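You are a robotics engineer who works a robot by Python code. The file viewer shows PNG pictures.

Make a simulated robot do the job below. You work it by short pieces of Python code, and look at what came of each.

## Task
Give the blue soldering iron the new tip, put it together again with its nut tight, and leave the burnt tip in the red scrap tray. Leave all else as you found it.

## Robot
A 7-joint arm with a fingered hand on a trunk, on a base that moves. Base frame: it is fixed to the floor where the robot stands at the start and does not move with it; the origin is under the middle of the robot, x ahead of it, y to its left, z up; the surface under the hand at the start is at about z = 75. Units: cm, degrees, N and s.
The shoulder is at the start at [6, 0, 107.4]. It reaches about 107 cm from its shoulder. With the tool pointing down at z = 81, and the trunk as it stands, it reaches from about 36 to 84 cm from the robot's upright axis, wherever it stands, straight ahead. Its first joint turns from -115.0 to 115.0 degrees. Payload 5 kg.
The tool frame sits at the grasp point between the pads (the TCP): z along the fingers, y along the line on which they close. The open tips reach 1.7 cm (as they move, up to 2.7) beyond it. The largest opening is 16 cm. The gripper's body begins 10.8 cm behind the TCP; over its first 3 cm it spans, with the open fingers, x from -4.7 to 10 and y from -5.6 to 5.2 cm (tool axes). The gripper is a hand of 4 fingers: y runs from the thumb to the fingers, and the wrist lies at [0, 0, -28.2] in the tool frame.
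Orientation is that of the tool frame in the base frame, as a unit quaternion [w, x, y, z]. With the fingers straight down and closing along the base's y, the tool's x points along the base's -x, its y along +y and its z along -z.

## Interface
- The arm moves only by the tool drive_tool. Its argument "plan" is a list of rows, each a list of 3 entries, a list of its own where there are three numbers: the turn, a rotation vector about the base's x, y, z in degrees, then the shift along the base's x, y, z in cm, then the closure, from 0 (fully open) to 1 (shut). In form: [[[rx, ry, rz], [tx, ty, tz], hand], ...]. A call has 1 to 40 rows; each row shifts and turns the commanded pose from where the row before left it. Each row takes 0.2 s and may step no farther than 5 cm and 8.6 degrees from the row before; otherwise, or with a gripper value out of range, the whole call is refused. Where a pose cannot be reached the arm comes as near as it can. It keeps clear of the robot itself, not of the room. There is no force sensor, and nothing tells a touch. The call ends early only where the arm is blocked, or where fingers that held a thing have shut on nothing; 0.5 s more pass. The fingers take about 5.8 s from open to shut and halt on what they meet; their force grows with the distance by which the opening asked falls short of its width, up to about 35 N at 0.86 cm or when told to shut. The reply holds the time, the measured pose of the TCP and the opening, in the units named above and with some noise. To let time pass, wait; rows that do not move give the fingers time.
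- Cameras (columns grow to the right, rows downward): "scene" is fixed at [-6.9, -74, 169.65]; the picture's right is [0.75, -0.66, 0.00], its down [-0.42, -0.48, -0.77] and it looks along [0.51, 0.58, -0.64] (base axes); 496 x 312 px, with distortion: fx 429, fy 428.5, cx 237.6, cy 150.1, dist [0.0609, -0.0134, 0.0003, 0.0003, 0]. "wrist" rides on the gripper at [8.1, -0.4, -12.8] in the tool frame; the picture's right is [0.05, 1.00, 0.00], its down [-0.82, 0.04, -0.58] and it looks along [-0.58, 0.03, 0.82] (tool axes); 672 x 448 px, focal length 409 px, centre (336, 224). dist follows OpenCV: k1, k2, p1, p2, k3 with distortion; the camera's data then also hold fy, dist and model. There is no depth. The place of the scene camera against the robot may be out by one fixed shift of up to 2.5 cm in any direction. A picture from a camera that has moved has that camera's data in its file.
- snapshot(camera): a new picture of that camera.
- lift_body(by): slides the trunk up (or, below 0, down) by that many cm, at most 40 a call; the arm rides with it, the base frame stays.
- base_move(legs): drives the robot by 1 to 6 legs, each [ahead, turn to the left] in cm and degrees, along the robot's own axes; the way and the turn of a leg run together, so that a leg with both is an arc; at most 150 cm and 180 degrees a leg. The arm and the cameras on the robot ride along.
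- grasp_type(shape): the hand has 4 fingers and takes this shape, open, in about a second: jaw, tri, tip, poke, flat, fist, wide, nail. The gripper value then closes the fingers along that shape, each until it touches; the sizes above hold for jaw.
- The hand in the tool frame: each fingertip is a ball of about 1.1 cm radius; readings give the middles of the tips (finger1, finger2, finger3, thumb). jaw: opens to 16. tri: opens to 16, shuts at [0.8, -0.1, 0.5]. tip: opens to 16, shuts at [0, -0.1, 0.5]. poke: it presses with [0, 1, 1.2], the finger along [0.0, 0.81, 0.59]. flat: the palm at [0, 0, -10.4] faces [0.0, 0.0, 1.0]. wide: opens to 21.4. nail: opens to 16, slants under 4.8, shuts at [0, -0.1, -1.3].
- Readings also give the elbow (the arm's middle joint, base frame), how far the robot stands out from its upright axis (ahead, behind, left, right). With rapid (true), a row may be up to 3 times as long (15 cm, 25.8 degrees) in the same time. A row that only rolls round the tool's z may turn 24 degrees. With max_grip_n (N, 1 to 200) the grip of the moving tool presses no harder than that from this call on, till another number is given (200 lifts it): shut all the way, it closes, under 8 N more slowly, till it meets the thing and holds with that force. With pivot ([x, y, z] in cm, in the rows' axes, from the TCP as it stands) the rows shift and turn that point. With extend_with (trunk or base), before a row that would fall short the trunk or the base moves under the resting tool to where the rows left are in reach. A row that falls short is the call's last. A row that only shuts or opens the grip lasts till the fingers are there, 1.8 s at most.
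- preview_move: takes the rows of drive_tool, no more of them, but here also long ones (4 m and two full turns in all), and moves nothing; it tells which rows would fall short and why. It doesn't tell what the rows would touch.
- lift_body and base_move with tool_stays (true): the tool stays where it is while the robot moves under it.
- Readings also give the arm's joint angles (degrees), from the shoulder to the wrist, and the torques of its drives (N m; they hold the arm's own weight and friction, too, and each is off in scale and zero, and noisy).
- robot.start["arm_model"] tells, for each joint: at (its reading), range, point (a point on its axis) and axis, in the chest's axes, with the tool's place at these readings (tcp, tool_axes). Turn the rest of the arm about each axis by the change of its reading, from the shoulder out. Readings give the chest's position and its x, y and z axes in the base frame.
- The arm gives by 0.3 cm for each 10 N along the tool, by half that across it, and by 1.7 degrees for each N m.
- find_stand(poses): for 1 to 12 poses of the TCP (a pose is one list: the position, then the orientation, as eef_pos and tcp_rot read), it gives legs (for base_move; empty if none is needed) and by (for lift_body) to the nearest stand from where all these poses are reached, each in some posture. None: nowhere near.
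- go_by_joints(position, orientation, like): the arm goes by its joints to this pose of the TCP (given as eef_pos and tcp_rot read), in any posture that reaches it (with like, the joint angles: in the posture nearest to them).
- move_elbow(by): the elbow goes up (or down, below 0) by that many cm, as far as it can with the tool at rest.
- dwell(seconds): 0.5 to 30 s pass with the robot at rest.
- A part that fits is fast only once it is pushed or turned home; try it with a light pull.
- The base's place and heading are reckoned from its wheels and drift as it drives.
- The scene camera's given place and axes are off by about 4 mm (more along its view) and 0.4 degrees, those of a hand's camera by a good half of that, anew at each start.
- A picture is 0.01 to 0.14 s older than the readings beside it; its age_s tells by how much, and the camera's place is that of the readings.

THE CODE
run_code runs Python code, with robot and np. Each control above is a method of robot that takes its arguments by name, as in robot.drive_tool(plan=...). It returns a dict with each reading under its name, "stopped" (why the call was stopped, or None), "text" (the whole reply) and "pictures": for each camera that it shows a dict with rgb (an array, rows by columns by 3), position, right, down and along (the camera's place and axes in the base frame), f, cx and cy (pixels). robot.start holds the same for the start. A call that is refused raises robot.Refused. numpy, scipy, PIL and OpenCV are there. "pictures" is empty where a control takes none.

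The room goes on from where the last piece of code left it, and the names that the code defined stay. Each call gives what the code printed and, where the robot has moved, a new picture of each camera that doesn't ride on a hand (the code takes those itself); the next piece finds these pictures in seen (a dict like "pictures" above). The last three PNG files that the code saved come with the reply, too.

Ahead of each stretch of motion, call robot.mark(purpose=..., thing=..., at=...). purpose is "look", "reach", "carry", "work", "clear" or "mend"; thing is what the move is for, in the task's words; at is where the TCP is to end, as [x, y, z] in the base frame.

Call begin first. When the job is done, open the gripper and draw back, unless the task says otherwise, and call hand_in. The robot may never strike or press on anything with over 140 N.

Request:
begin()

```text
The code runs in /workdir/runs/start0.
time_s: 0.0
eef_pos: [50.57, -20.42, 106.96]
tcp_rot: [0.0, 0.0, 1.0, 0.0]
opening: 16.0
shape: jaw
fingertips: [[3.04, 9.02, 0.7], [0.01, 8.94, 0.72], [-3.01, 8.93, 0.74], [0.02, -9.24, 0.45]]
joint angles: [18.5, 10.1, -6.8, 99.8, -22.6, 83.2, -139.6]
joint torques: [1.37, -17.0, -0.83, -12.44, -0.03, -0.21, 0.18]
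elbow: [15.98, -3.82, 144.74]
trunk travel left (down, up): [-68.3, 30.7]
robot x, y, heading: [0.07, -0.4, 0.1]
stands out: [57.2, 30.2, 34.5, 34.5]
chest position: [0.01, 0.05, 107.33]
chest axes: [[1.0, 0.0, 0.0], [0.0, 1.0, 0.0], [0.0, 0.0, 1.0]]
at 0 s; pictures: scene
```

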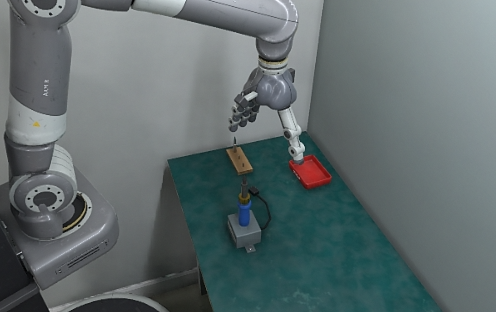

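```python
import numpy as np, cv2
from PIL import Image
print(robot.start.keys())
for k,v in robot.start.items():
    if k not in('pictures',): print(k, v)
def save(p,name,scale=1,crop=None):
    a=p['rgb']
    if crop: a=a[crop[1]:crop[3],crop[0]:crop[2]]
    im=Image.fromarray(np.asarray(a).astype(np.uint8))
    if scale!=1: im=im.resize((int(im.width*scale),int(im.height*scale)),Image.BICUBIC)
    im.save(name)
s=robot.snapshot(camera='scene'); w=robot.snapshot(camera='wrist')
S0=s['pictures']['scene']; W0=w['pictures']['wrist']
print({k:v for k,v in S0.items() if k!='rgb'});print({k:v for k,v in W0.items() if k!='rgb'})
save(S0,'s.png',6,(190,120,350,270)); save(W0,'w.png',2)
```

```text
dict_keys(['stopped', 'text', 'time_s', 'eef_pos', 'tcp_rot', 'opening', 'shape', 'fingertips', 'joint angles', 'joint torques', 'elbow', 'trunk travel left (down, up)', 'robot x, y, heading', 'stands out', 'chest position', 'chest axes', 'pictures', 'arm_model'])
stopped None
text time_s: 0.0
eef_pos: [50.57, -20.42, 106.96]
tcp_rot: [0.0, 0.0, 1.0, 0.0]
opening: 16.0
shape: jaw
fingertips: [[3.04, 9.02, 0.7], [0.01, 8.94, 0.72], [-3.01, 8.93, 0.74], [0.02, -9.24, 0.45]]
joint angles: [18.5, 10.1, -6.8, 99.8, -22.6, 83.2, -139.6]
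joint torques: [1.37, -17.0, -0.83, -12.44, -0.03, -0.21, 0.18]
elbow: [15.98, -3.82, 144.74]
trunk travel left (down, up): [-68.3, 30.7]
robot x, y, heading: [0.07, -0.4, 0.1]
stands out: [57.2, 30.2, 34.5, 34.5]
chest position: [0.01, 0.05, 107.33]
chest axes: [[1.0, 0.0, 0.0], [0.0, 1.0, 0.0], [0.0, 0.0, 1.0]]
time_s 0.0
eef_pos [50.57, -20.42, 106.96]
tcp_rot [0.0, 0.0, 1.0, 0.0]
opening 16.0
shape jaw
fingertips [[3.04, 9.02, 0.7], [0.01, 8.94, 0.72], [-3.01, 8.93, 0.74], [0.02, -9.24, 0.45]]
joint angles [18.5, 10.1, -6.8, 99.8, -22.6, 83.2, -139.6]
joint torques [1.37, -17.0, -0.83, -12.44, -0.03, -0.21, 0.18]
elbow [15.98, -3.82, 144.74]
trunk travel left (down, up) [-68.3, 30.7]
robot x, y, heading [0.07, -0.4, 0.1]
stands out [57.2, 30.2, 34.5, 34.5]
chest position [0.01, 0.05, 107.33]
chest axes [[1.0, 0.0, 0.0], [0.0, 1.0, 0.0], [0.0, 0.0, 1.0]]
arm_model {'at': [18.55, 10.13, -6.83, 99.76, -22.65, 83.18, -139.64], 'range': [[-112.0, 112.0], [-18.0, 155.0], [-147.0, 147.0], [2.0, 147.0], [-164.0, 164.0], [-164.0, 164.0], [-172.0, 172.0]], 'point': [[6.0, 0.0, -9.99], [6.0, 0.0, 0.01], [7.93, -0.65, 11.43], [15.96, -3.84, 37.4], [27.87, -9.47, 36.86], [50.53, -20.38, 27.79], [50.53, -20.38, 20.79]], 'axis': [[0.0, 0.0, -1.0], [0.3181, 0.9481, 0.0], [0.1668, -0.056, 0.9844], [0.4268, 0.9041, -0.0209], [0.8477, -0.408, -0.339], [0.66, 0.5608, -0.4999], [0.0003, 0.0002, -1.0]], 'slides': [False, False, False, False, False, False, False], 'tcp': [50.54, -20.37, -0.38], 'tool_axes': [[-1.0, 0.0001, -0.0003], [0.0001, 1.0, 0.0002], [0.0003, 0.0002, -1.0]]}
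{'position': array([ -6.9 , -74.  , 169.65]), 'right': array([ 0.7512, -0.6601,  0.    ]), 'down': array([-0.4201, -0.4781, -0.7713]), 'along': array([ 0.5091,  0.5794, -0.6365]), 'f': 429.0, 'cx': 237.6, 'cy': 150.1, 'fy': 428.5, 'dist': array([ 0.0609, -0.0134,  0.0003,  0.0003,  0.    ]), 'model': 'radial', 'age_s': 0.099}
{'position': array([ 42.55, -20.63, 119.64]), 'right': array([-5.110e-02,  9.987e-01, -9.000e-04]), 'down': array([0.8151, 0.0422, 0.5778]), 'along': array([ 0.5772,  0.0289, -0.8162]), 'f': 408.6, 'cx': 336.0, 'cy': 224.0, 'age_s': 0.097}
at 0 s; pictures: s.png, w.png
```

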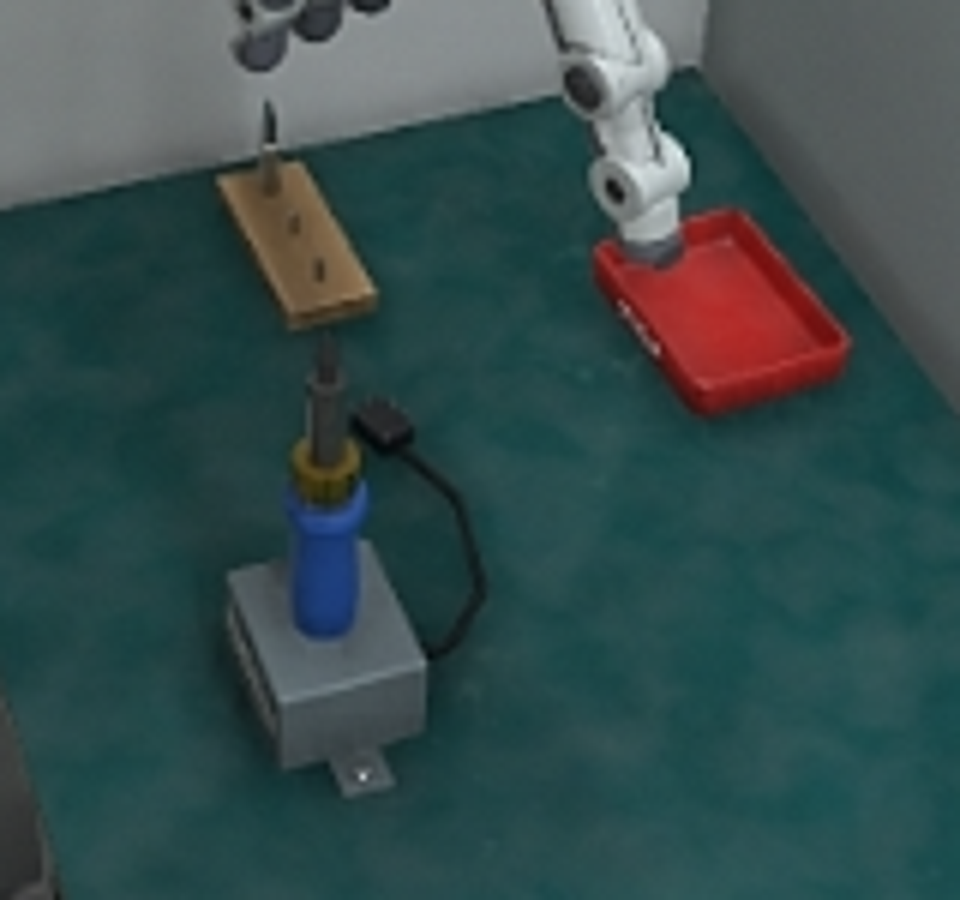

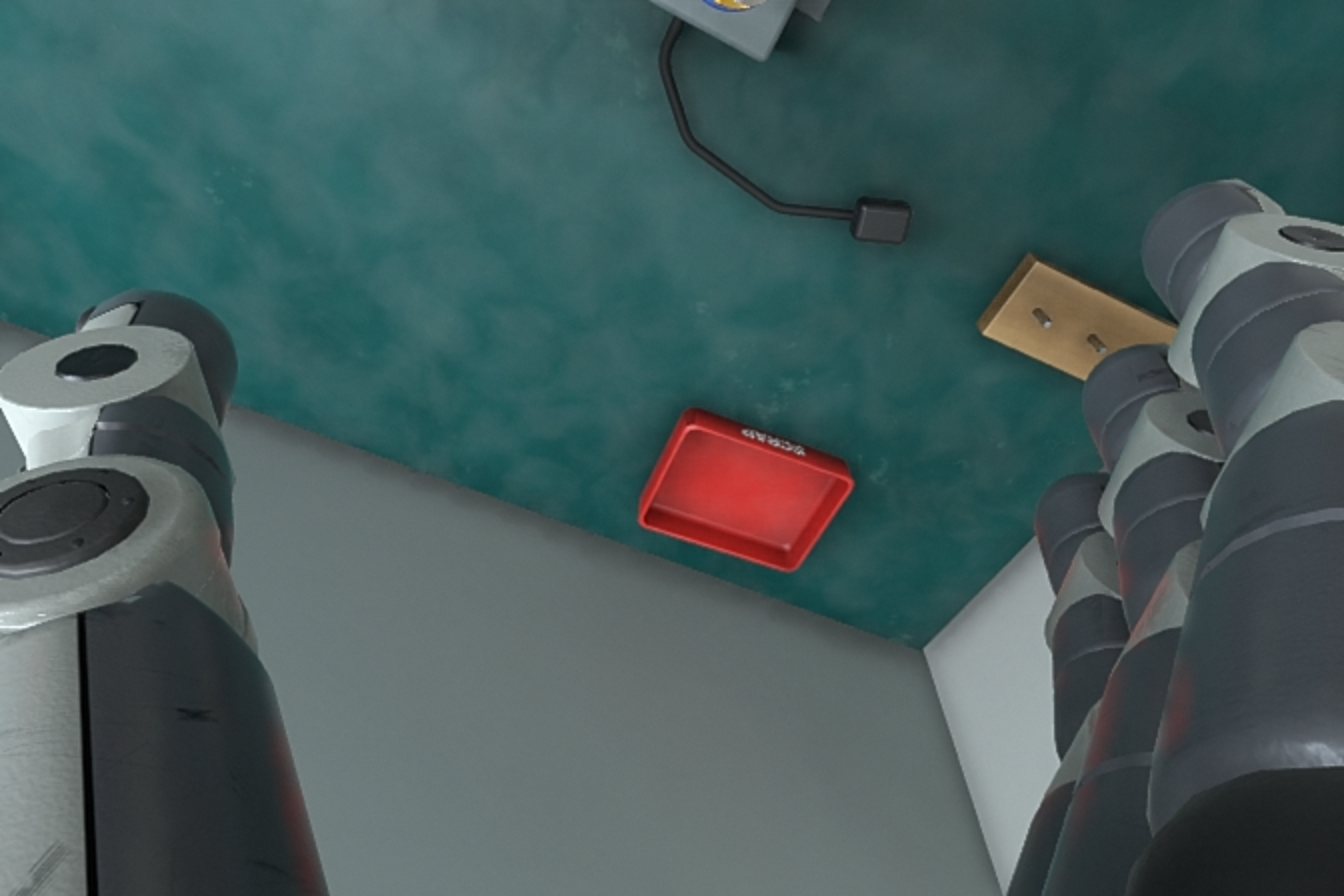

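```python
from scipy.spatial.transform import Rotation as Rot
def ray(p,u,v):
    if 'dist' in p and p.get('dist') is not None:
        K=np.array([[p['f'],0,p['cx']],[0,p.get('fy',p['f']),p['cy']],[0,0,1]])
        x,y=cv2.undistortPoints(np.array([[[u,v]]],float),K,np.array(p['dist']))[0,0]
    else:
        x,y=(u-p['cx'])/p['f'],(v-p['cy'])/p['f']
    d=np.array(p['right'])*x+np.array(p['down'])*y+np.array(p['along'])
    return np.array(p['position'],float),d/np.linalg.norm(d)
def onz(p,u,v,z):
    o,d=ray(p,u,v); return o+d*(z-o[2])/d[2]
def proj(p,X):
    q=np.array(X,float)-p['position']; c=np.array([q@p['right'],q@p['down'],q@p['along']])
    x,y=c[:2]/c[2]
    if p.get('dist') is not None:
        k1,k2,p1,p2,k3=p['dist']; r2=x*x+y*y; f=1+k1*r2+k2*r2*r2
        x,y=x*f+2*p1*x*y+p2*(r2+2*x*x), y*f+p1*(r2+2*y*y)+2*p2*x*y
    return np.array([p['cx']+p['f']*x,p['cy']+p.get('fy',p['f'])*y])
def tri(obs):
    A=np.zeros((3,3));b=np.zeros(3);R=[]
    for p,u,v in obs:
        o,d=ray(p,u,v);M=np.eye(3)-np.outer(d,d);A+=M;b+=M@o;R.append((o,M))
    X=np.linalg.solve(A,b)
    return X,[round(float(np.linalg.norm(M@(X-o))),3) for o,M in R]
def snap(cam,n=6):
    ps=[robot.snapshot(camera=cam)['pictures'][cam] for _ in range(n)]
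    p=dict(ps[0]); p['rgb']=np.mean([q['rgb'].astype(float) for q in ps],0)
    for k in('position','right','down','along'): p[k]=np.mean([q[k] for q in ps],0)
    return p
np.set_printoptions(precision=2,suppress=True)
sc=lambda x,y:(190+x/6-0.5,120+y/6-0.5)
for n,a,b in [('plug',sc(383,418),(882/2,220/2)),('peg1 top',sc(320,260),(1047/2,324/2)),('peg2 top',sc(295,215),(1102/2,349/2)),('boardcorner',sc(377,292),(981/2,330/2)),('boardcorner2',sc(290,316),(1034/2,258/2)),('box corner',sc(368,540),(764/2,60/2)),('tray',sc(850,342),(641/2,523/2)),('tray2',sc(738,208),(793/2,571/2)),('corner',sc(700,66),(923/2,650/2))]:
    print(n,tri([(S0,*a),(W0,*b)]))
S0=snap('scene',10)
save(S0,'s.png',12,(215,168,275,258))
for z in (75,80,81,90,95,100):
    print(z,onz(S0,*sc(325,620),z),onz(S0,*sc(327,460),z),onz(S0,*sc(328,335),z), onz(W0,367,0,z))
```

```text
plug (array([55.88, -9.68, 80.73]), [0.091, 0.091])
peg1 top (array([59.81, -0.93, 82.94]), [0.274, 0.274])
peg2 top (array([60.71,  1.96, 83.57]), [0.321, 0.321])
boardcorner (array([60.78, -3.92, 82.21]), [0.096, 0.096])
boardcorner2 (array([57.07, -1.77, 81.27]), [0.313, 0.313])
box corner (array([ 48.68, -16.43,  82.69]), [0.149, 0.149])
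tray (array([ 77.01, -20.95,  80.19]), [0.498, 0.498])
tray2 (array([ 80.01, -10.86,  80.94]), [0.523, 0.523])
corner (array([91.12,  1.27, 77.72]), [0.732, 0.732])
75 [ 48.44 -13.66  75.  ] [55.62 -5.82 75.  ] [61.93  1.11 75.  ] [ 47.53 -17.42  75.  ]
80 [ 45.51 -16.85  80.  ] [52.32 -9.42 80.  ] [58.29 -2.85 80.  ] [ 46.97 -17.78  80.  ]
81 [ 44.93 -17.48  81.  ] [ 51.66 -10.14  81.  ] [57.56 -3.65 81.  ] [ 46.86 -17.85  81.  ]
90 [ 39.67 -23.22  90.  ] [ 45.71 -16.62  90.  ] [ 51.02 -10.79  90.  ] [ 45.86 -18.5   90.  ]
95 [ 36.74 -26.41  95.  ] [ 42.41 -20.22  95.  ] [ 47.38 -14.76  95.  ] [ 45.3  -18.86  95.  ]
100 [ 33.82 -29.6  100.  ] [ 39.11 -23.83 100.  ] [ 43.75 -18.73 100.  ] [ 44.74 -19.22 100.  ]
at 0 s; pictures: s.png
```

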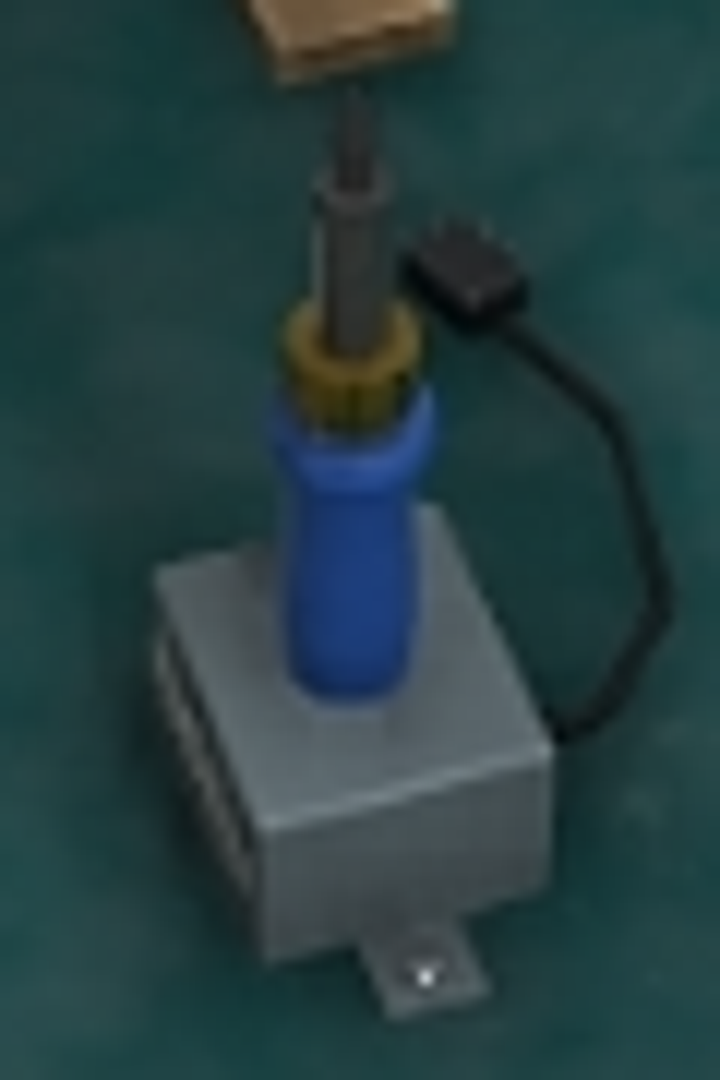

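```python
def Rq(q): return Rot.from_quat([q[1],q[2],q[3],q[0]])
r=robot.start
tips=[np.array(r['eef_pos'])+Rq(r['tcp_rot']).apply(t) for t in r['fingertips']]
def overlay(p,pts,name,scale,crop,gain=1):
    a=np.clip(p['rgb'][crop[1]:crop[3],crop[0]:crop[2]]*gain,0,255).astype(np.uint8)
    im=cv2.resize(a,None,fx=scale,fy=scale,interpolation=cv2.INTER_CUBIC)
    for X in pts:
        u,v=proj(p,X); cv2.circle(im,(int((u-crop[0]+.5)*scale),int((v-crop[1]+.5)*scale)),3,(255,0,0),-1)
    Image.fromarray(im).save(name)
overlay(S0,tips,'s.png',10,(220,95,320,185),1.4)
print([proj(S0,t) for t in tips])
overlay(W0,tips,'w.png',2,(0,0,672,448))
```

```text
[array([235.81, 134.07]), array([245.28, 129.36]), array([254.26, 124.67]), array([300.33, 165.29])]
at 0 s; pictures: s.png, w.png
```

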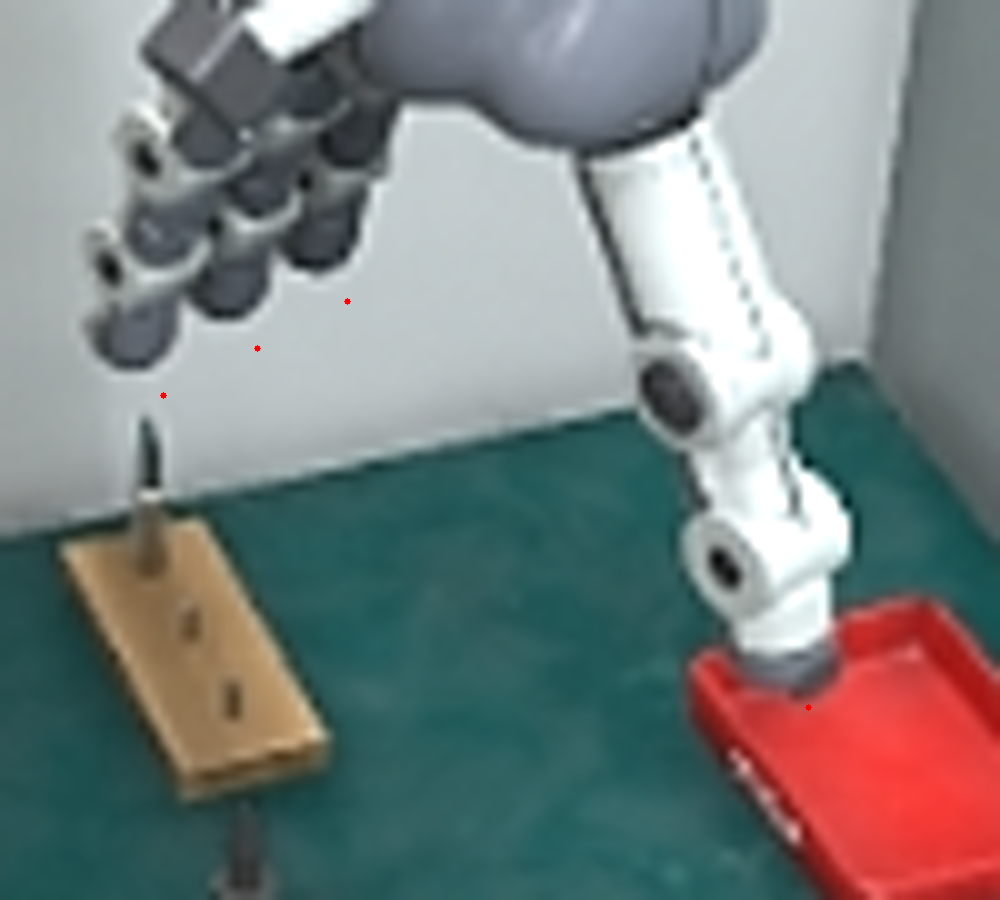

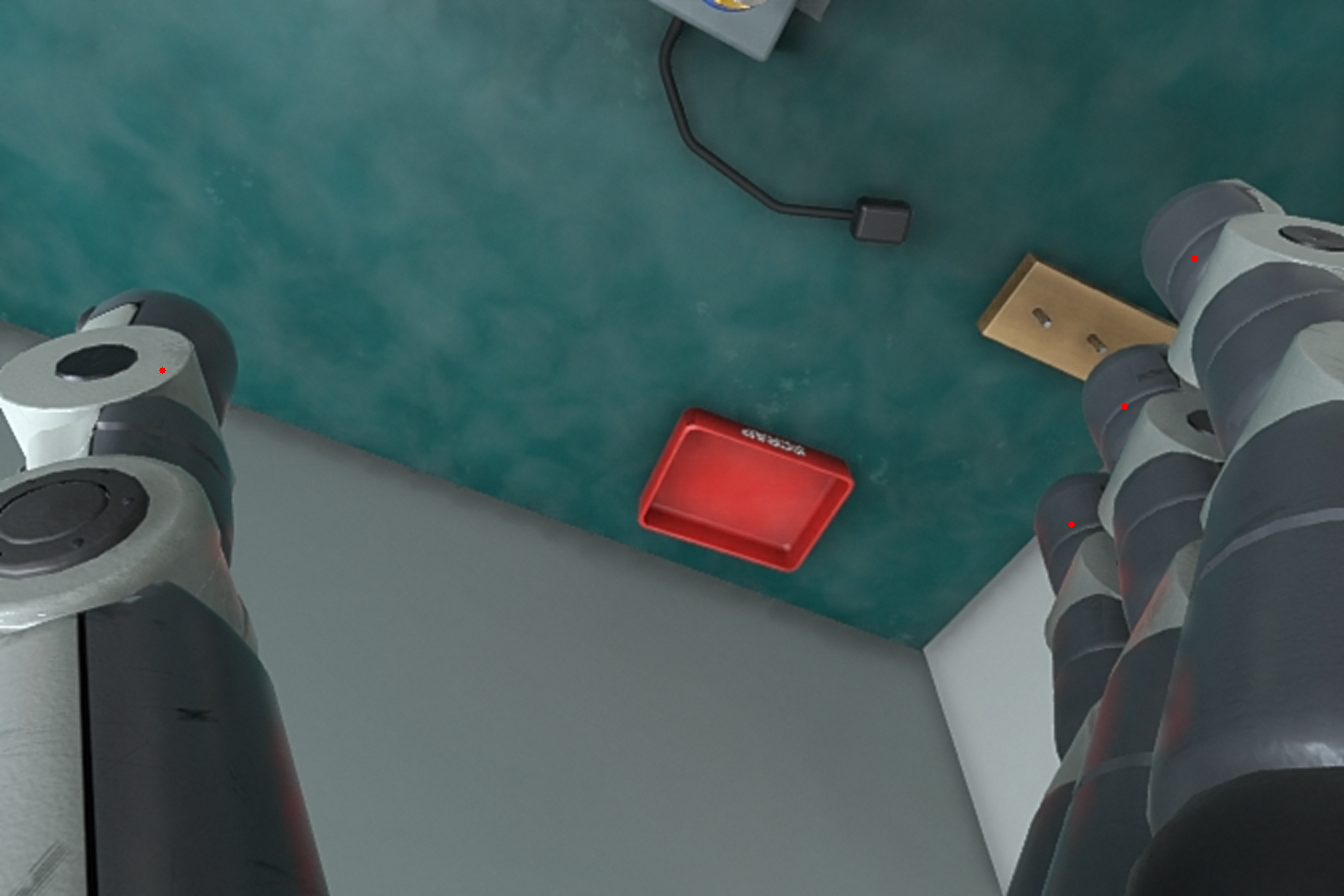

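```python
SH=0.65*S0['right']+1.57*S0['down']
def fixS(p):
    p=dict(p); p['position']=np.array([-6.9,-74,169.65])+SH; return p
S1=fixS(S0)
print([proj(S1,t) for t in tips])
for n,a,b in [('plug',sc(383,418),(882/2,220/2)),('peg1 top',sc(320,260),(1047/2,324/2)),('peg2 top',sc(295,215),(1102/2,349/2)),('boardcorner',sc(377,292),(981/2,330/2)),('boardcorner2',sc(290,316),(1034/2,258/2)),('box corner',sc(368,540),(764/2,60/2)),('tray',sc(850,342),(641/2,523/2)),('tray2',sc(738,208),(793/2,571/2)),('corner',sc(700,66),(923/2,650/2))]:
    print(n,tri([(S1,*a),(W0,*b)]))
s2=lambda x,y:(215+x/12-.5,168+y/12-.5)
for z in (79,80,81):
    c=[onz(S1,*s2(*q),z) for q in [(157,570),(435,505),(552,750),(265,830)]]
    print(z,c,np.mean(c,0))
c=np.mean([onz(S1,*s2(*q),79.5) for q in [(157,570),(435,505),(552,750),(265,830)]],0)
for z in range(78,104,1):
    u,v=proj(S1,[c[0],c[1],z]); print(z,(u-215+.5)*12,(v-168+.5)*12)
```

```text
[array([233.14, 127.62]), array([242.65, 123.  ]), array([251.67, 118.4 ]), array([297.38, 158.2 ])]
plug (array([57.45, -8.72, 76.75]), [0.159, 0.159])
peg1 top (array([62.67,  1.76, 77.44]), [0.073, 0.073])
peg2 top (array([64.05,  5.37, 77.55]), [0.095, 0.095])
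boardcorner (array([63.56, -1.7 , 76.92]), [0.139, 0.139])
boardcorner2 (array([59.14,  0.19, 76.59]), [0.09, 0.09])
box corner (array([ 49.4 , -16.28,  79.73]), [0.133, 0.133])
tray (array([ 79.12, -20.93,  77.13]), [0.107, 0.107])
tray2 (array([83.12, -9.92, 77.03]), [0.085, 0.085])
corner (array([95.51,  3.37, 73.07]), [0.147, 0.147])
79 [array([ 43.76, -13.13,  79.  ]), array([ 49.94, -15.88,  79.  ]), array([ 46.93, -22.97,  79.  ]), array([ 40.67, -20.44,  79.  ])] [ 45.32 -18.11  79.  ]
80 [array([ 43.19, -13.82,  80.  ]), array([ 49.3 , -16.54,  80.  ]), array([ 46.33, -23.55,  80.  ]), array([ 40.13, -21.06,  80.  ])] [ 44.74 -18.74  80.  ]
81 [array([ 42.63, -14.52,  81.  ]), array([ 48.66, -17.2 ,  81.  ]), array([ 45.73, -24.13,  81.  ]), array([ 39.6 , -21.67,  81.  ])] [ 44.15 -19.38  81.  ]
78 351.1257920181914 704.4713967252274
79 351.51790688249685 675.1974382101947
80 351.91462092292556 645.6119546595517
81 352.3160207607126 615.7096169341978
82 352.72219528953417 585.4849646541899
83 353.1332357509434 554.9324019270364
84 353.5492358127676 524.0461929054419
85 353.9702916505961 492.8204571666437
86 354.3965020324945 461.24916490506484
87 354.8279684070874 429.3261319295989
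88 355.2647949951628 397.0450144563929
89 355.7070888849514 364.3993036875239
90 356.15496013124914 331.3823201654785
91 356.6085218585489 297.98720789281765
92 357.0678903683704 264.20692820586487
93 357.533185250968 230.034253390677
94 358.00452950162116 195.46176002895527
95 358.4820496417111 160.48182206090098
96 358.9658758448005 125.08660355136067
97 359.4561420679454 89.26805114488945
98 359.95298618847414 53.01788619460717
99 360.45655014648287 16.327596548950623
100 360.96698009331 -20.81157202041686
101 361.4844265462576 -58.40862476713596
102 362.00904454984914 -96.47282731364226
103 362.54099384391395 -135.01371540909645
at 0 s; pictures: none, as the robot has not moved
```

```python
R0=Rq([0,0,1,0])
def Ryaw(a): return Rot.from_euler('z',a,degrees=True)*R0
C={'p':np.array([50.55,-20.4,106.96]),'yaw':0.0,'g':0.0}
LOG=[]
def yawof(r):
    d=(Rq(r['tcp_rot'])*Ryaw(C['yaw']).inv()).as_rotvec(degrees=True); return d
def rep(r):
    LOG.append(r)
    print('t',r['time_s'],'stop',r['stopped'],'pos',r['eef_pos'],'cmd',C['p'],'yaw',round(C['yaw'],1),'roterr',yawof(r),'open',r['opening'])
    print('  tips',r['fingertips'],'\n  q',r['joint angles'],'tau',r['joint torques'])
def g_of(o): return float(np.clip(1-o/16,0,1))
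def rows_to(p,yaw,g,vmax=3.0,wmax=8.5,n=None,ease=True,start=None):
    st=start or C
    dp=np.array(p,float)-st['p']; dy=yaw-st['yaw']
    if n is None: n=max(1,int(np.ceil(max(np.linalg.norm(dp)/vmax,abs(dy)/wmax))))+(1 if ease else 0)
    wts=np.ones(n)
    if ease and n>=3: wts[0]=wts[-1]=0.5
    wts/=wts.sum()
    return [[[0,0,float(dy*w)],[float(x) for x in dp*w],float(g)] for w in wts]
def run(rows,quiet=False,**kw):
    for i in range(0,len(rows),40):
        ch=rows[i:i+40]
        r=robot.drive_tool(plan=ch,**kw)
        C['p']=C['p']+np.sum([x[1] for x in ch],0); C['yaw']+=sum(x[0][2] for x in ch); C['g']=ch[-1][2]
        if not quiet or r['stopped']: rep(r)
        if r['stopped']: print(r['text']); break
    return r
robot.mark(purpose='reach',thing='nut of the blue soldering iron',at=[45,-18.4,87.8])
r=robot.grasp_type(shape='tip'); rep(r)
r=run(rows_to([45.5,-18.4,105],-35,g_of(6),vmax=1.5))
WA=snap('wrist'); save(WA,'w.png',2)
```

```text
t 0.9 stop None pos [50.57, -20.42, 106.96] cmd [ 50.55 -20.4  106.96] yaw 0.0 roterr [0. 0. 0.] open 16.0
  tips [[2.97, 12.39, -1.38], [0.01, 8.94, 0.72], [-3.0, 12.28, -1.41], [0.0, -9.37, 0.39]] 
  q [18.6, 10.1, -6.8, 99.8, -22.6, 83.2, -139.7] tau [1.19, -16.97, -0.64, -12.55, 0.05, -0.15, 0.16]
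t 2.6 stop None pos [45.48, -18.37, 105.04] cmd [ 45.5 -18.4 105. ] yaw -35.0 roterr [ 0.03  0.11 -0.17] open 7.5
  tips [[3.03, 12.03, -1.09], [0.06, 4.13, 0.64], [-3.0, 11.94, -1.14], [-0.04, -5.46, 0.52]] 
  q [16.2, 3.4, -9.0, 111.1, -21.3, 77.5, -102.2] tau [1.49, -13.24, -0.3, -12.39, -0.09, -0.16, 0.17]
at 3 s; pictures: scene, w.png
```

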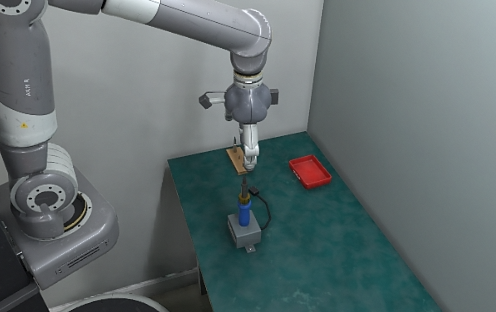

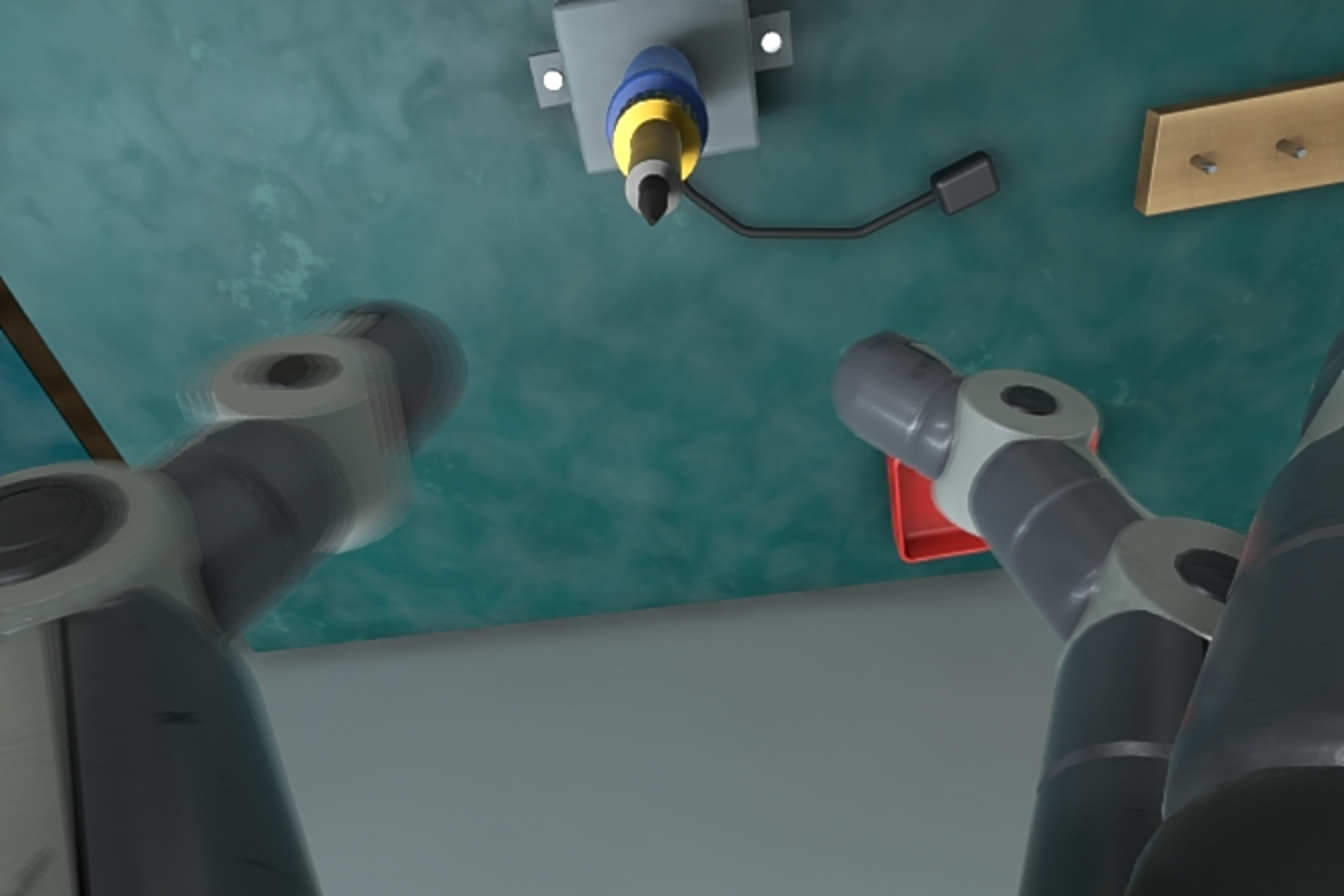

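```python
WA=snap('wrist',8)
def grid(p,name,scale,crop,gain=1,pts=(),step=10,gamma=1):
    a=np.clip(p['rgb'][crop[1]:crop[3],crop[0]:crop[2]]*gain,0,255)
    a=(255*(a/255)**gamma).astype(np.float32)
    im=np.clip(cv2.resize(a,None,fx=scale,fy=scale,interpolation=cv2.INTER_CUBIC),0,255).astype(np.uint8)
    for u in range((crop[0]//step+1)*step,crop[2],step):
        x=int((u-crop[0]+.5)*scale); cv2.line(im,(x,0),(x,8),(255,255,0),1); cv2.putText(im,str(u),(x-12,20),0,0.4,(255,255,0),1)
    for v in range((crop[1]//step+1)*step,crop[3],step):
        y=int((v-crop[1]+.5)*scale); cv2.line(im,(0,y),(8,y),(255,255,0),1); cv2.putText(im,str(v),(10,y+4),0,0.4,(255,255,0),1)
    for X in pts:
        u,v=proj(p,X); cv2.circle(im,(int((u-crop[0]+.5)*scale),int((v-crop[1]+.5)*scale)),1,(255,0,0),-1)
    Image.fromarray(im).save(name)
h=lambda x,y:(x/2-.5,y/2-.5)
print('tip top',tri([(WA,*h(652,225)),(S1,*s2(357,85))]))
print('sleeve top',tri([(WA,*h(653,187)),(S1,*s2(353,185))]))
print('nut top',tri([(WA,*h(657,145)),(S1,*s2(353,335))]))
print('peg1',tri([(WA,*h(1210,168)),(W0,*h(1047,324))]))
print('peg2',tri([(WA,*h(1301,153)),(W0,*h(1102,349))]))
print('box corner',tri([(WA,*h(759,149)),(W0,*h(764,61))]))
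grid(WA,'w.png',8,(260,0,400,120))
```

```text
tip top (array([ 44.83, -18.45,  97.2 ]), [0.085, 0.085])
sleeve top (array([ 44.74, -18.43,  94.42]), [0.109, 0.109])
nut top (array([ 44.79, -18.41,  89.98]), [0.13, 0.13])
peg1 (array([62.84,  2.04, 76.86]), [0.009, 0.009])
peg2 (array([64.35,  5.86, 76.89]), [0.097, 0.097])
box corner (array([ 49.38, -16.19,  79.69]), [0.078, 0.078])
at 3 s; pictures: w.png
```

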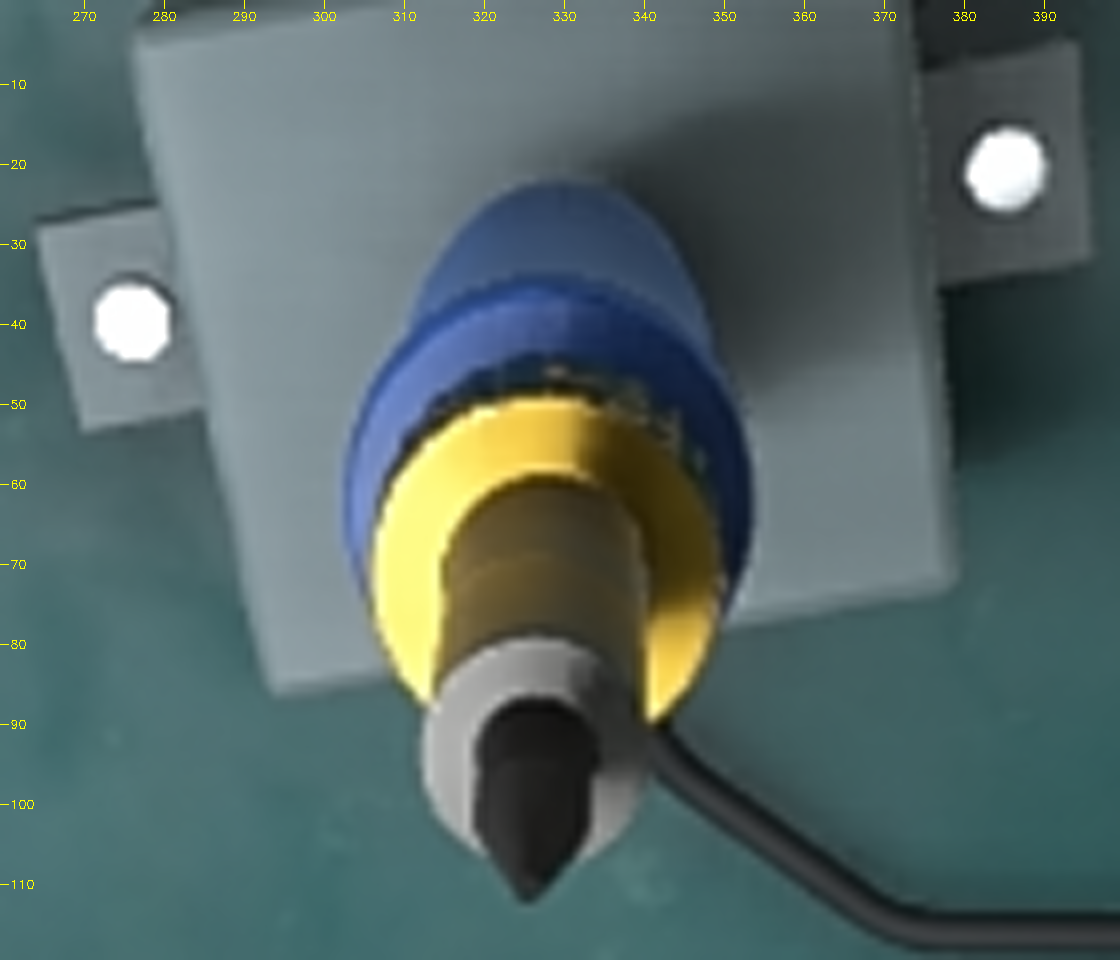

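```python
robot.mark(purpose='reach',thing='nut of the blue soldering iron',at=[44.8,-18.4,89.5])
print(robot.preview_move(plan=[[[0,0,-130],[-0.7,0,-5],g_of(6)],[[0,0,-130],[0,0,-10.5],g_of(6)]])['text'])
r=run(rows_to([44.8,-18.42,99],-170,g_of(5.5),vmax=1.5))
WB=snap('wrist',8); save(WB,'w.png',2)
grid(WB,'w2.png',6,(260,30,400,200),pts=[[44.8,-18.42,z] for z in (90,94.4,97.2)])
```

```text
every row is in reach
fingertips at the last pose, as now bent (base frame): [[32.7, -16.0, 90.6], [41.1, -16.6, 88.9], [35.2, -10.6, 90.6], [49.2, -20.4, 89.0]]
t 6.8 stop None pos [44.96, -18.42, 98.82] cmd [ 44.8  -18.42  99.  ] yaw -170.0 roterr [ 0.11  0.01 -0.02] open 5.53
  tips [[2.93, 12.52, -1.52], [0.06, 3.83, 0.69], [-2.98, 12.43, -1.52], [0.03, -4.09, 0.36]] 
  q [10.6, 6.2, -15.6, 117.3, -16.1, 66.5, 34.7] tau [1.18, -14.29, -0.72, -11.13, -0.25, -0.35, 0.12]
at 7 s; pictures: scene, w.png, w2.png
```

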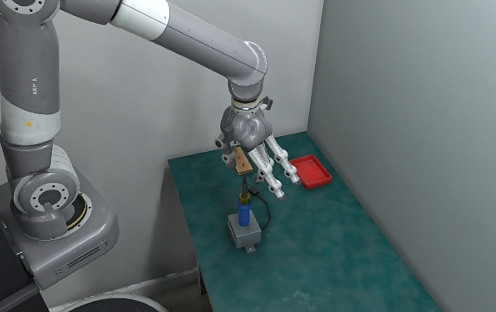

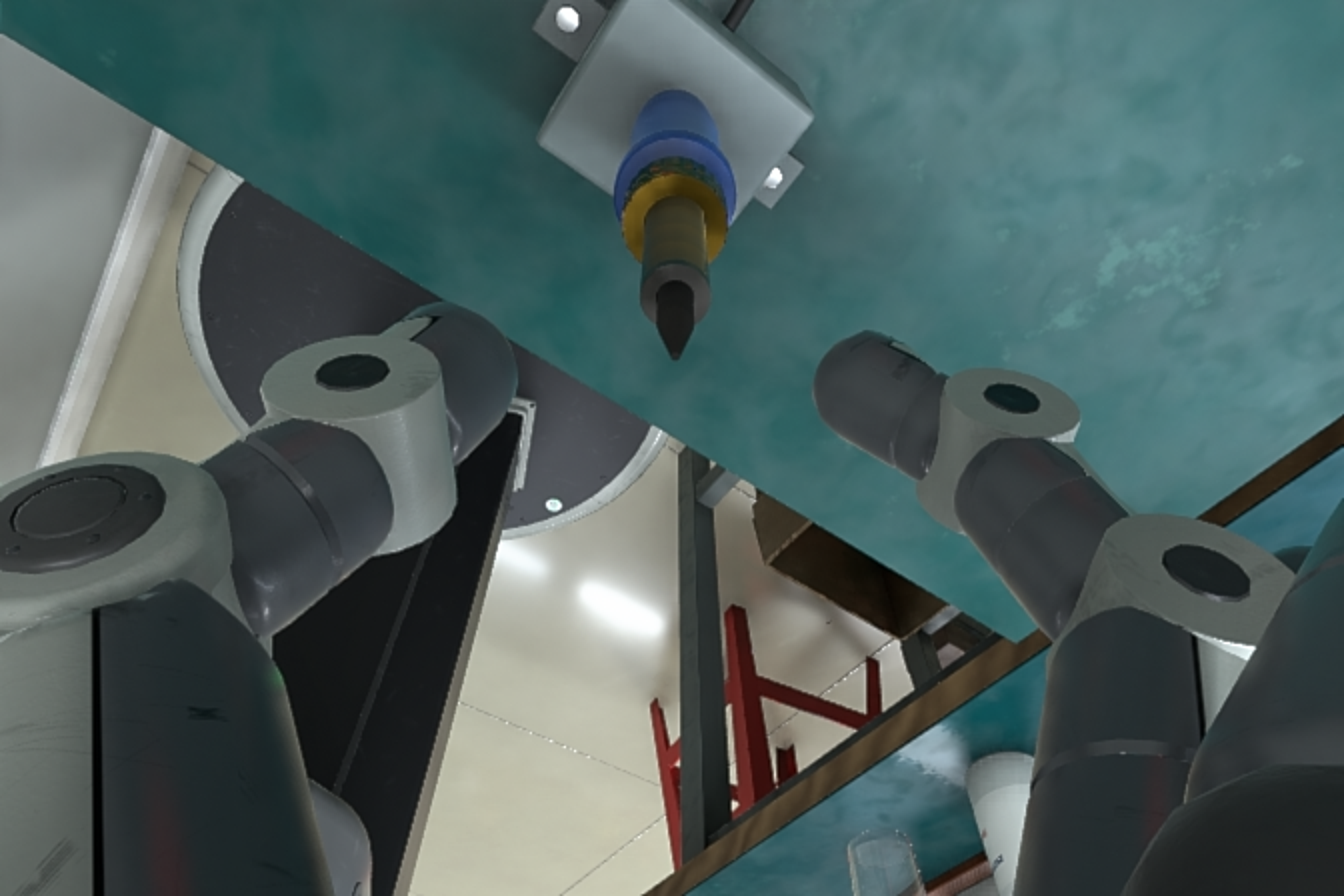

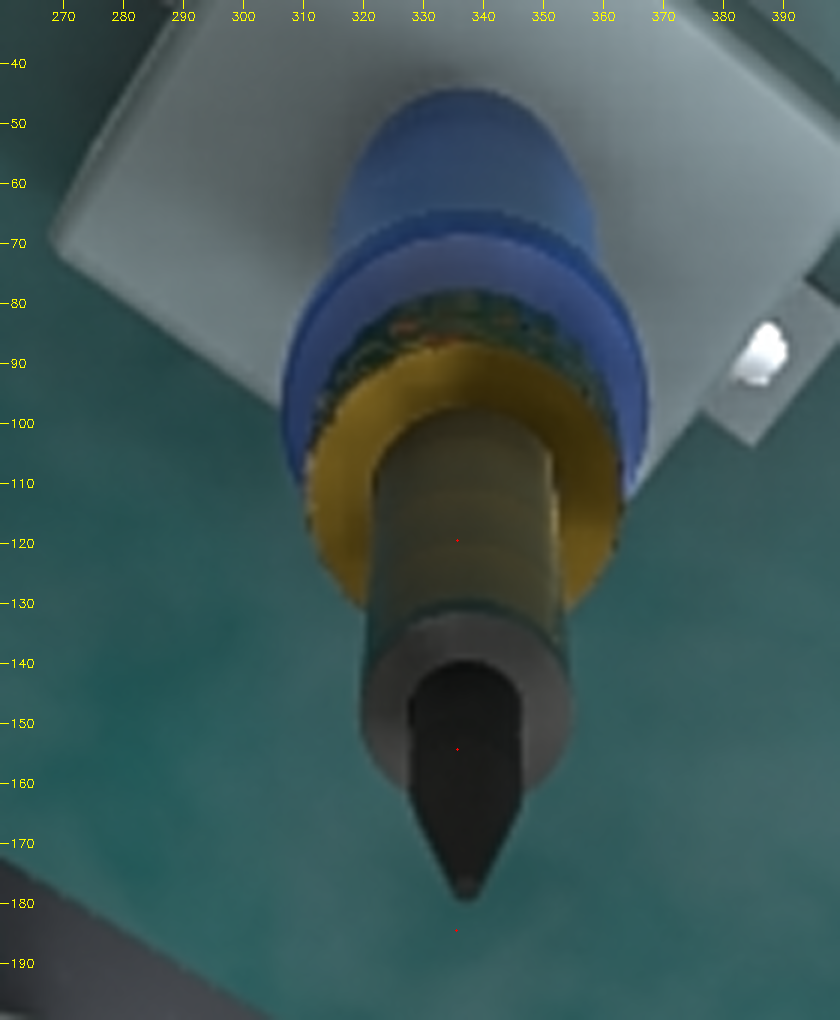

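```python
OBS={'tip':[(WA,325.7,110.5),(WB,337.2,177.5)],'sl':[(WA,326.7,93.5),(WB,337.3,148.5)],'nut':[(WA,327.8,71.5),(WB,336.8,112.2)],
 'scrA':[(WA,276.2,39.8),(WB,386.3,88.5)],'scrB':[(WA,385.3,20.5),(WB,283.5,9.2)]}
for k,o in OBS.items(): print(k,tri(o))
print(WB['position'],WB['along'],WB['right'])
for i in range(3):
    r=robot.snapshot(camera='wrist'); print(r['eef_pos'],r['tcp_rot'],r['pictures']['wrist']['position'],r['robot x, y, heading'],r['chest position'])
```

```text
tip (array([ 44.85, -18.47,  96.66]), [0.001, 0.001])
sl (array([ 44.84, -18.48,  93.8 ]), [0.005, 0.005])
nut (array([ 44.85, -18.48,  88.95]), [0.019, 0.019])
scrA (array([ 42.71, -23.61,  73.79]), [0.038, 0.038])
scrB (array([ 47.02, -13.47,  73.59]), [0.049, 0.049])
[ 52.89 -16.6  111.74] [-0.56 -0.13 -0.82] [ 0.22 -0.97 -0.  ]
Traceback (most recent call last):
  File "code8", line 7, in <module>
    r=robot.snapshot(camera='wrist'); print(r['eef_pos'],r['tcp_rot'],r['pictures']['wrist']['position'],r['robot x, y, heading'],r['chest position'])
                                            ~^^^^^^^^^^^
KeyError: 'eef_pos'
at 7 s; pictures: none, as the robot has not moved
```

```python
robot.mark(purpose='reach',thing='nut of the blue soldering iron',at=[44.85,-18.48,88.8])
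r=run(rows_to([44.85,-18.48,92],-294,g_of(5.0),vmax=1.5))
WC=snap('wrist',8); save(WC,'w.png',2); SC=fixS(snap('scene',8)); rC=r
grid(WC,'w2.png',5,(260,70,420,300),pts=[[44.85,-18.48,z] for z in (88.95,93.8,96.66)])
grid(SC,'s.png',8,(190,110,310,240),1.3)
```

```text
t 10.3 stop None pos [44.89, -18.3, 91.89] cmd [ 44.85 -18.48  92.  ] yaw -294.0 roterr [-0.32  0.07 -0.24] open 4.92
  tips [[2.93, 12.52, -1.52], [0.01, 3.49, 0.57], [-2.99, 12.42, -1.46], [-0.09, -3.81, 0.4]] 
  q [-1.1, 13.4, -28.9, 122.0, -5.7, 54.3, 156.8] tau [0.93, -15.24, -2.11, -9.9, -0.21, -0.25, 0.17]
at 10 s; pictures: scene, w.png, w2.png, s.png
```

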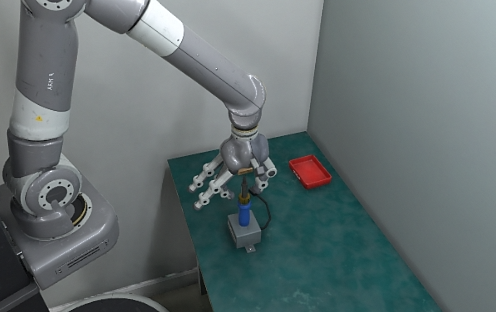

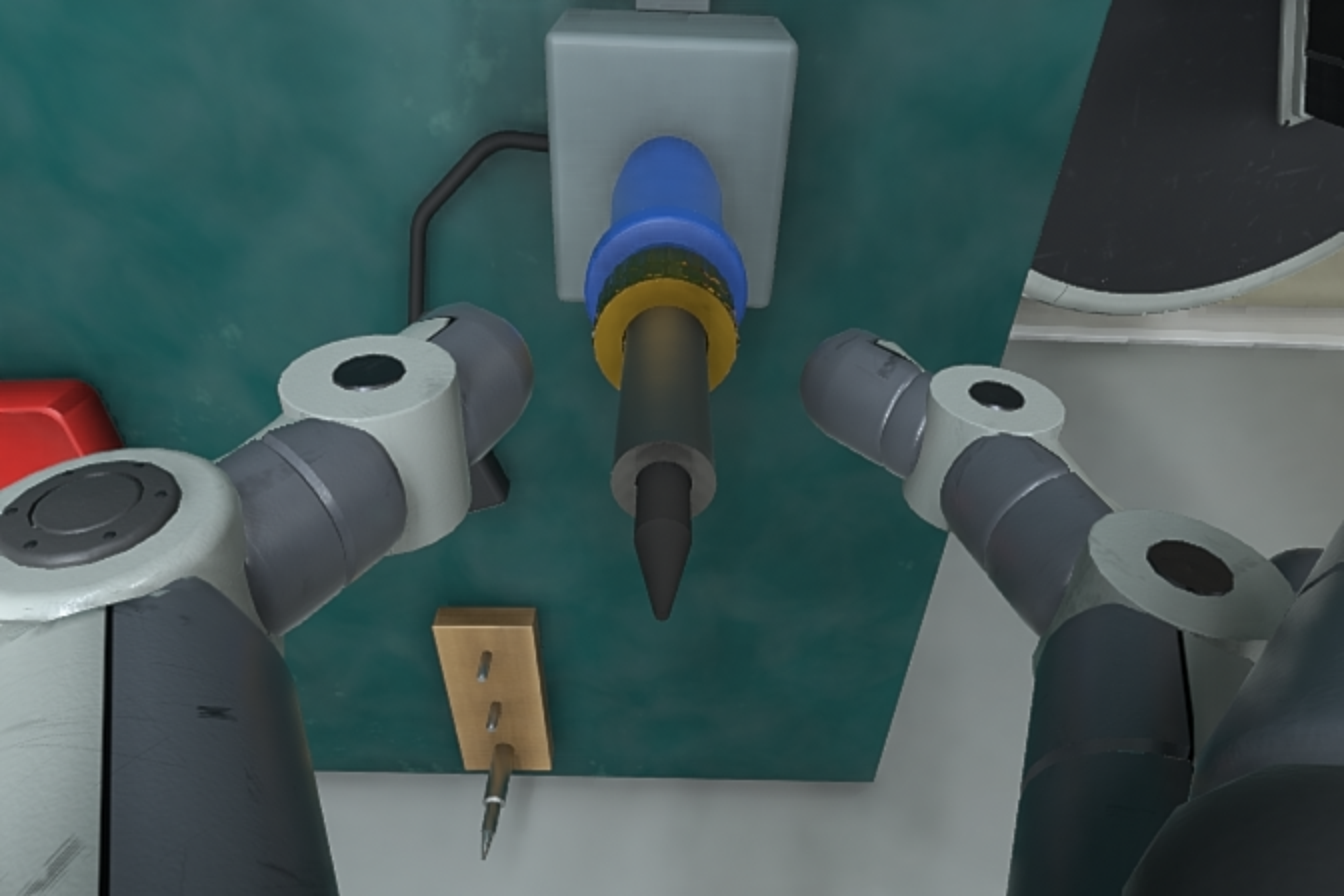

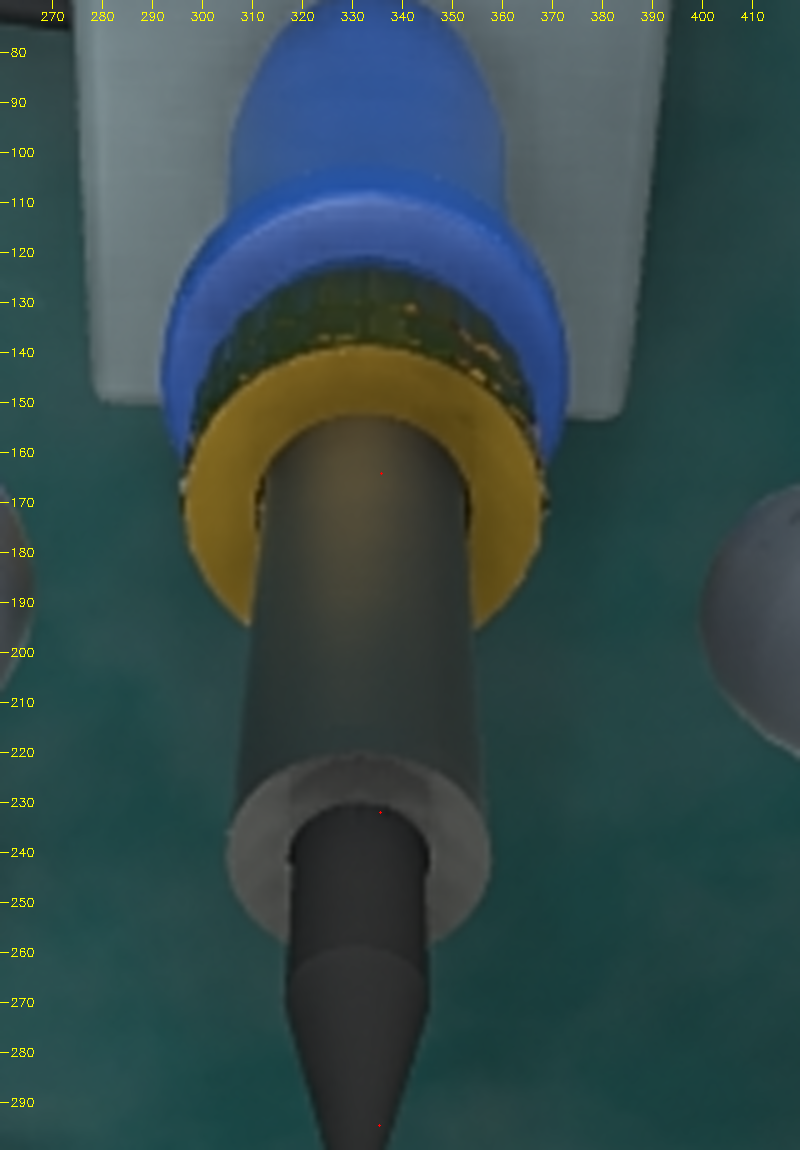

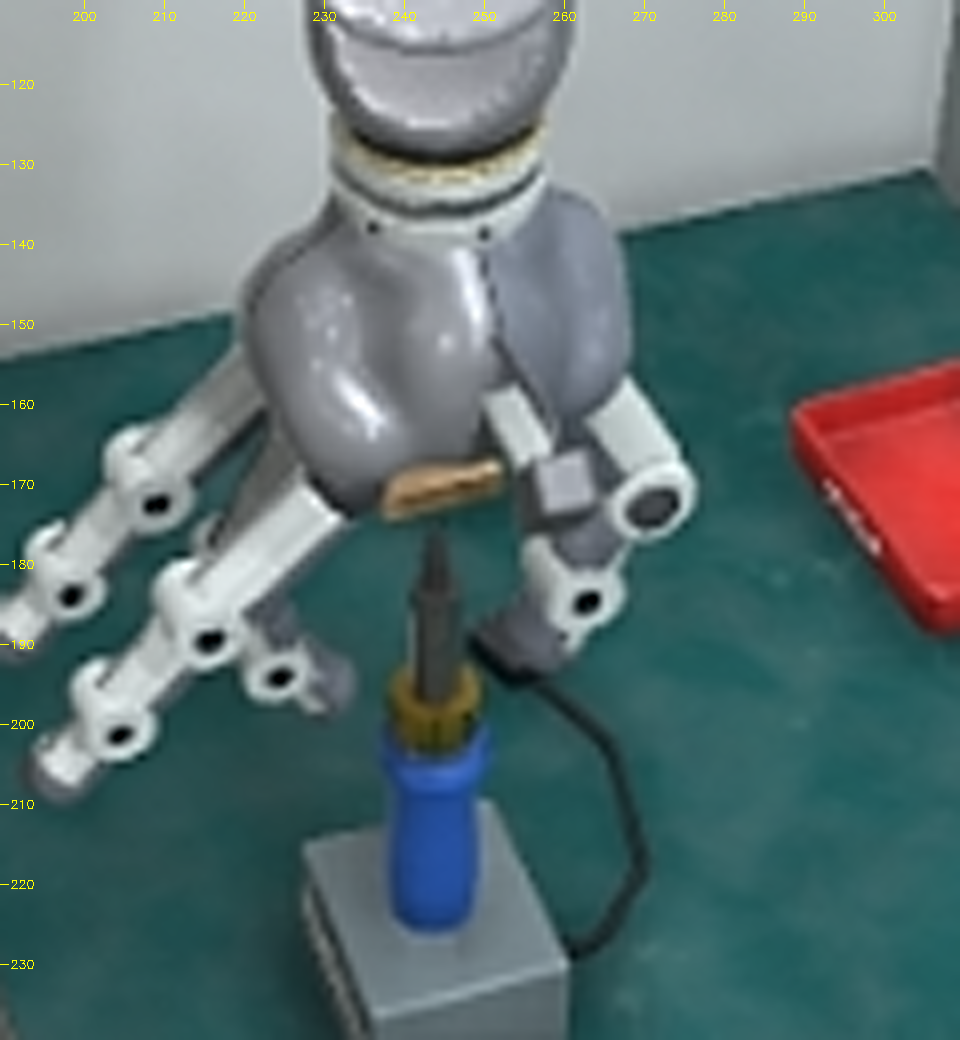

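```python
grid(WC,'w.png',7,(200,290,345,440))
grid(WA,'w2.png',8,(560,30,672,115))
grid(W0,'s.png',8,(480,120,600,200))
```

```text
at 10 s; pictures: w.png, w2.png, s.png
```

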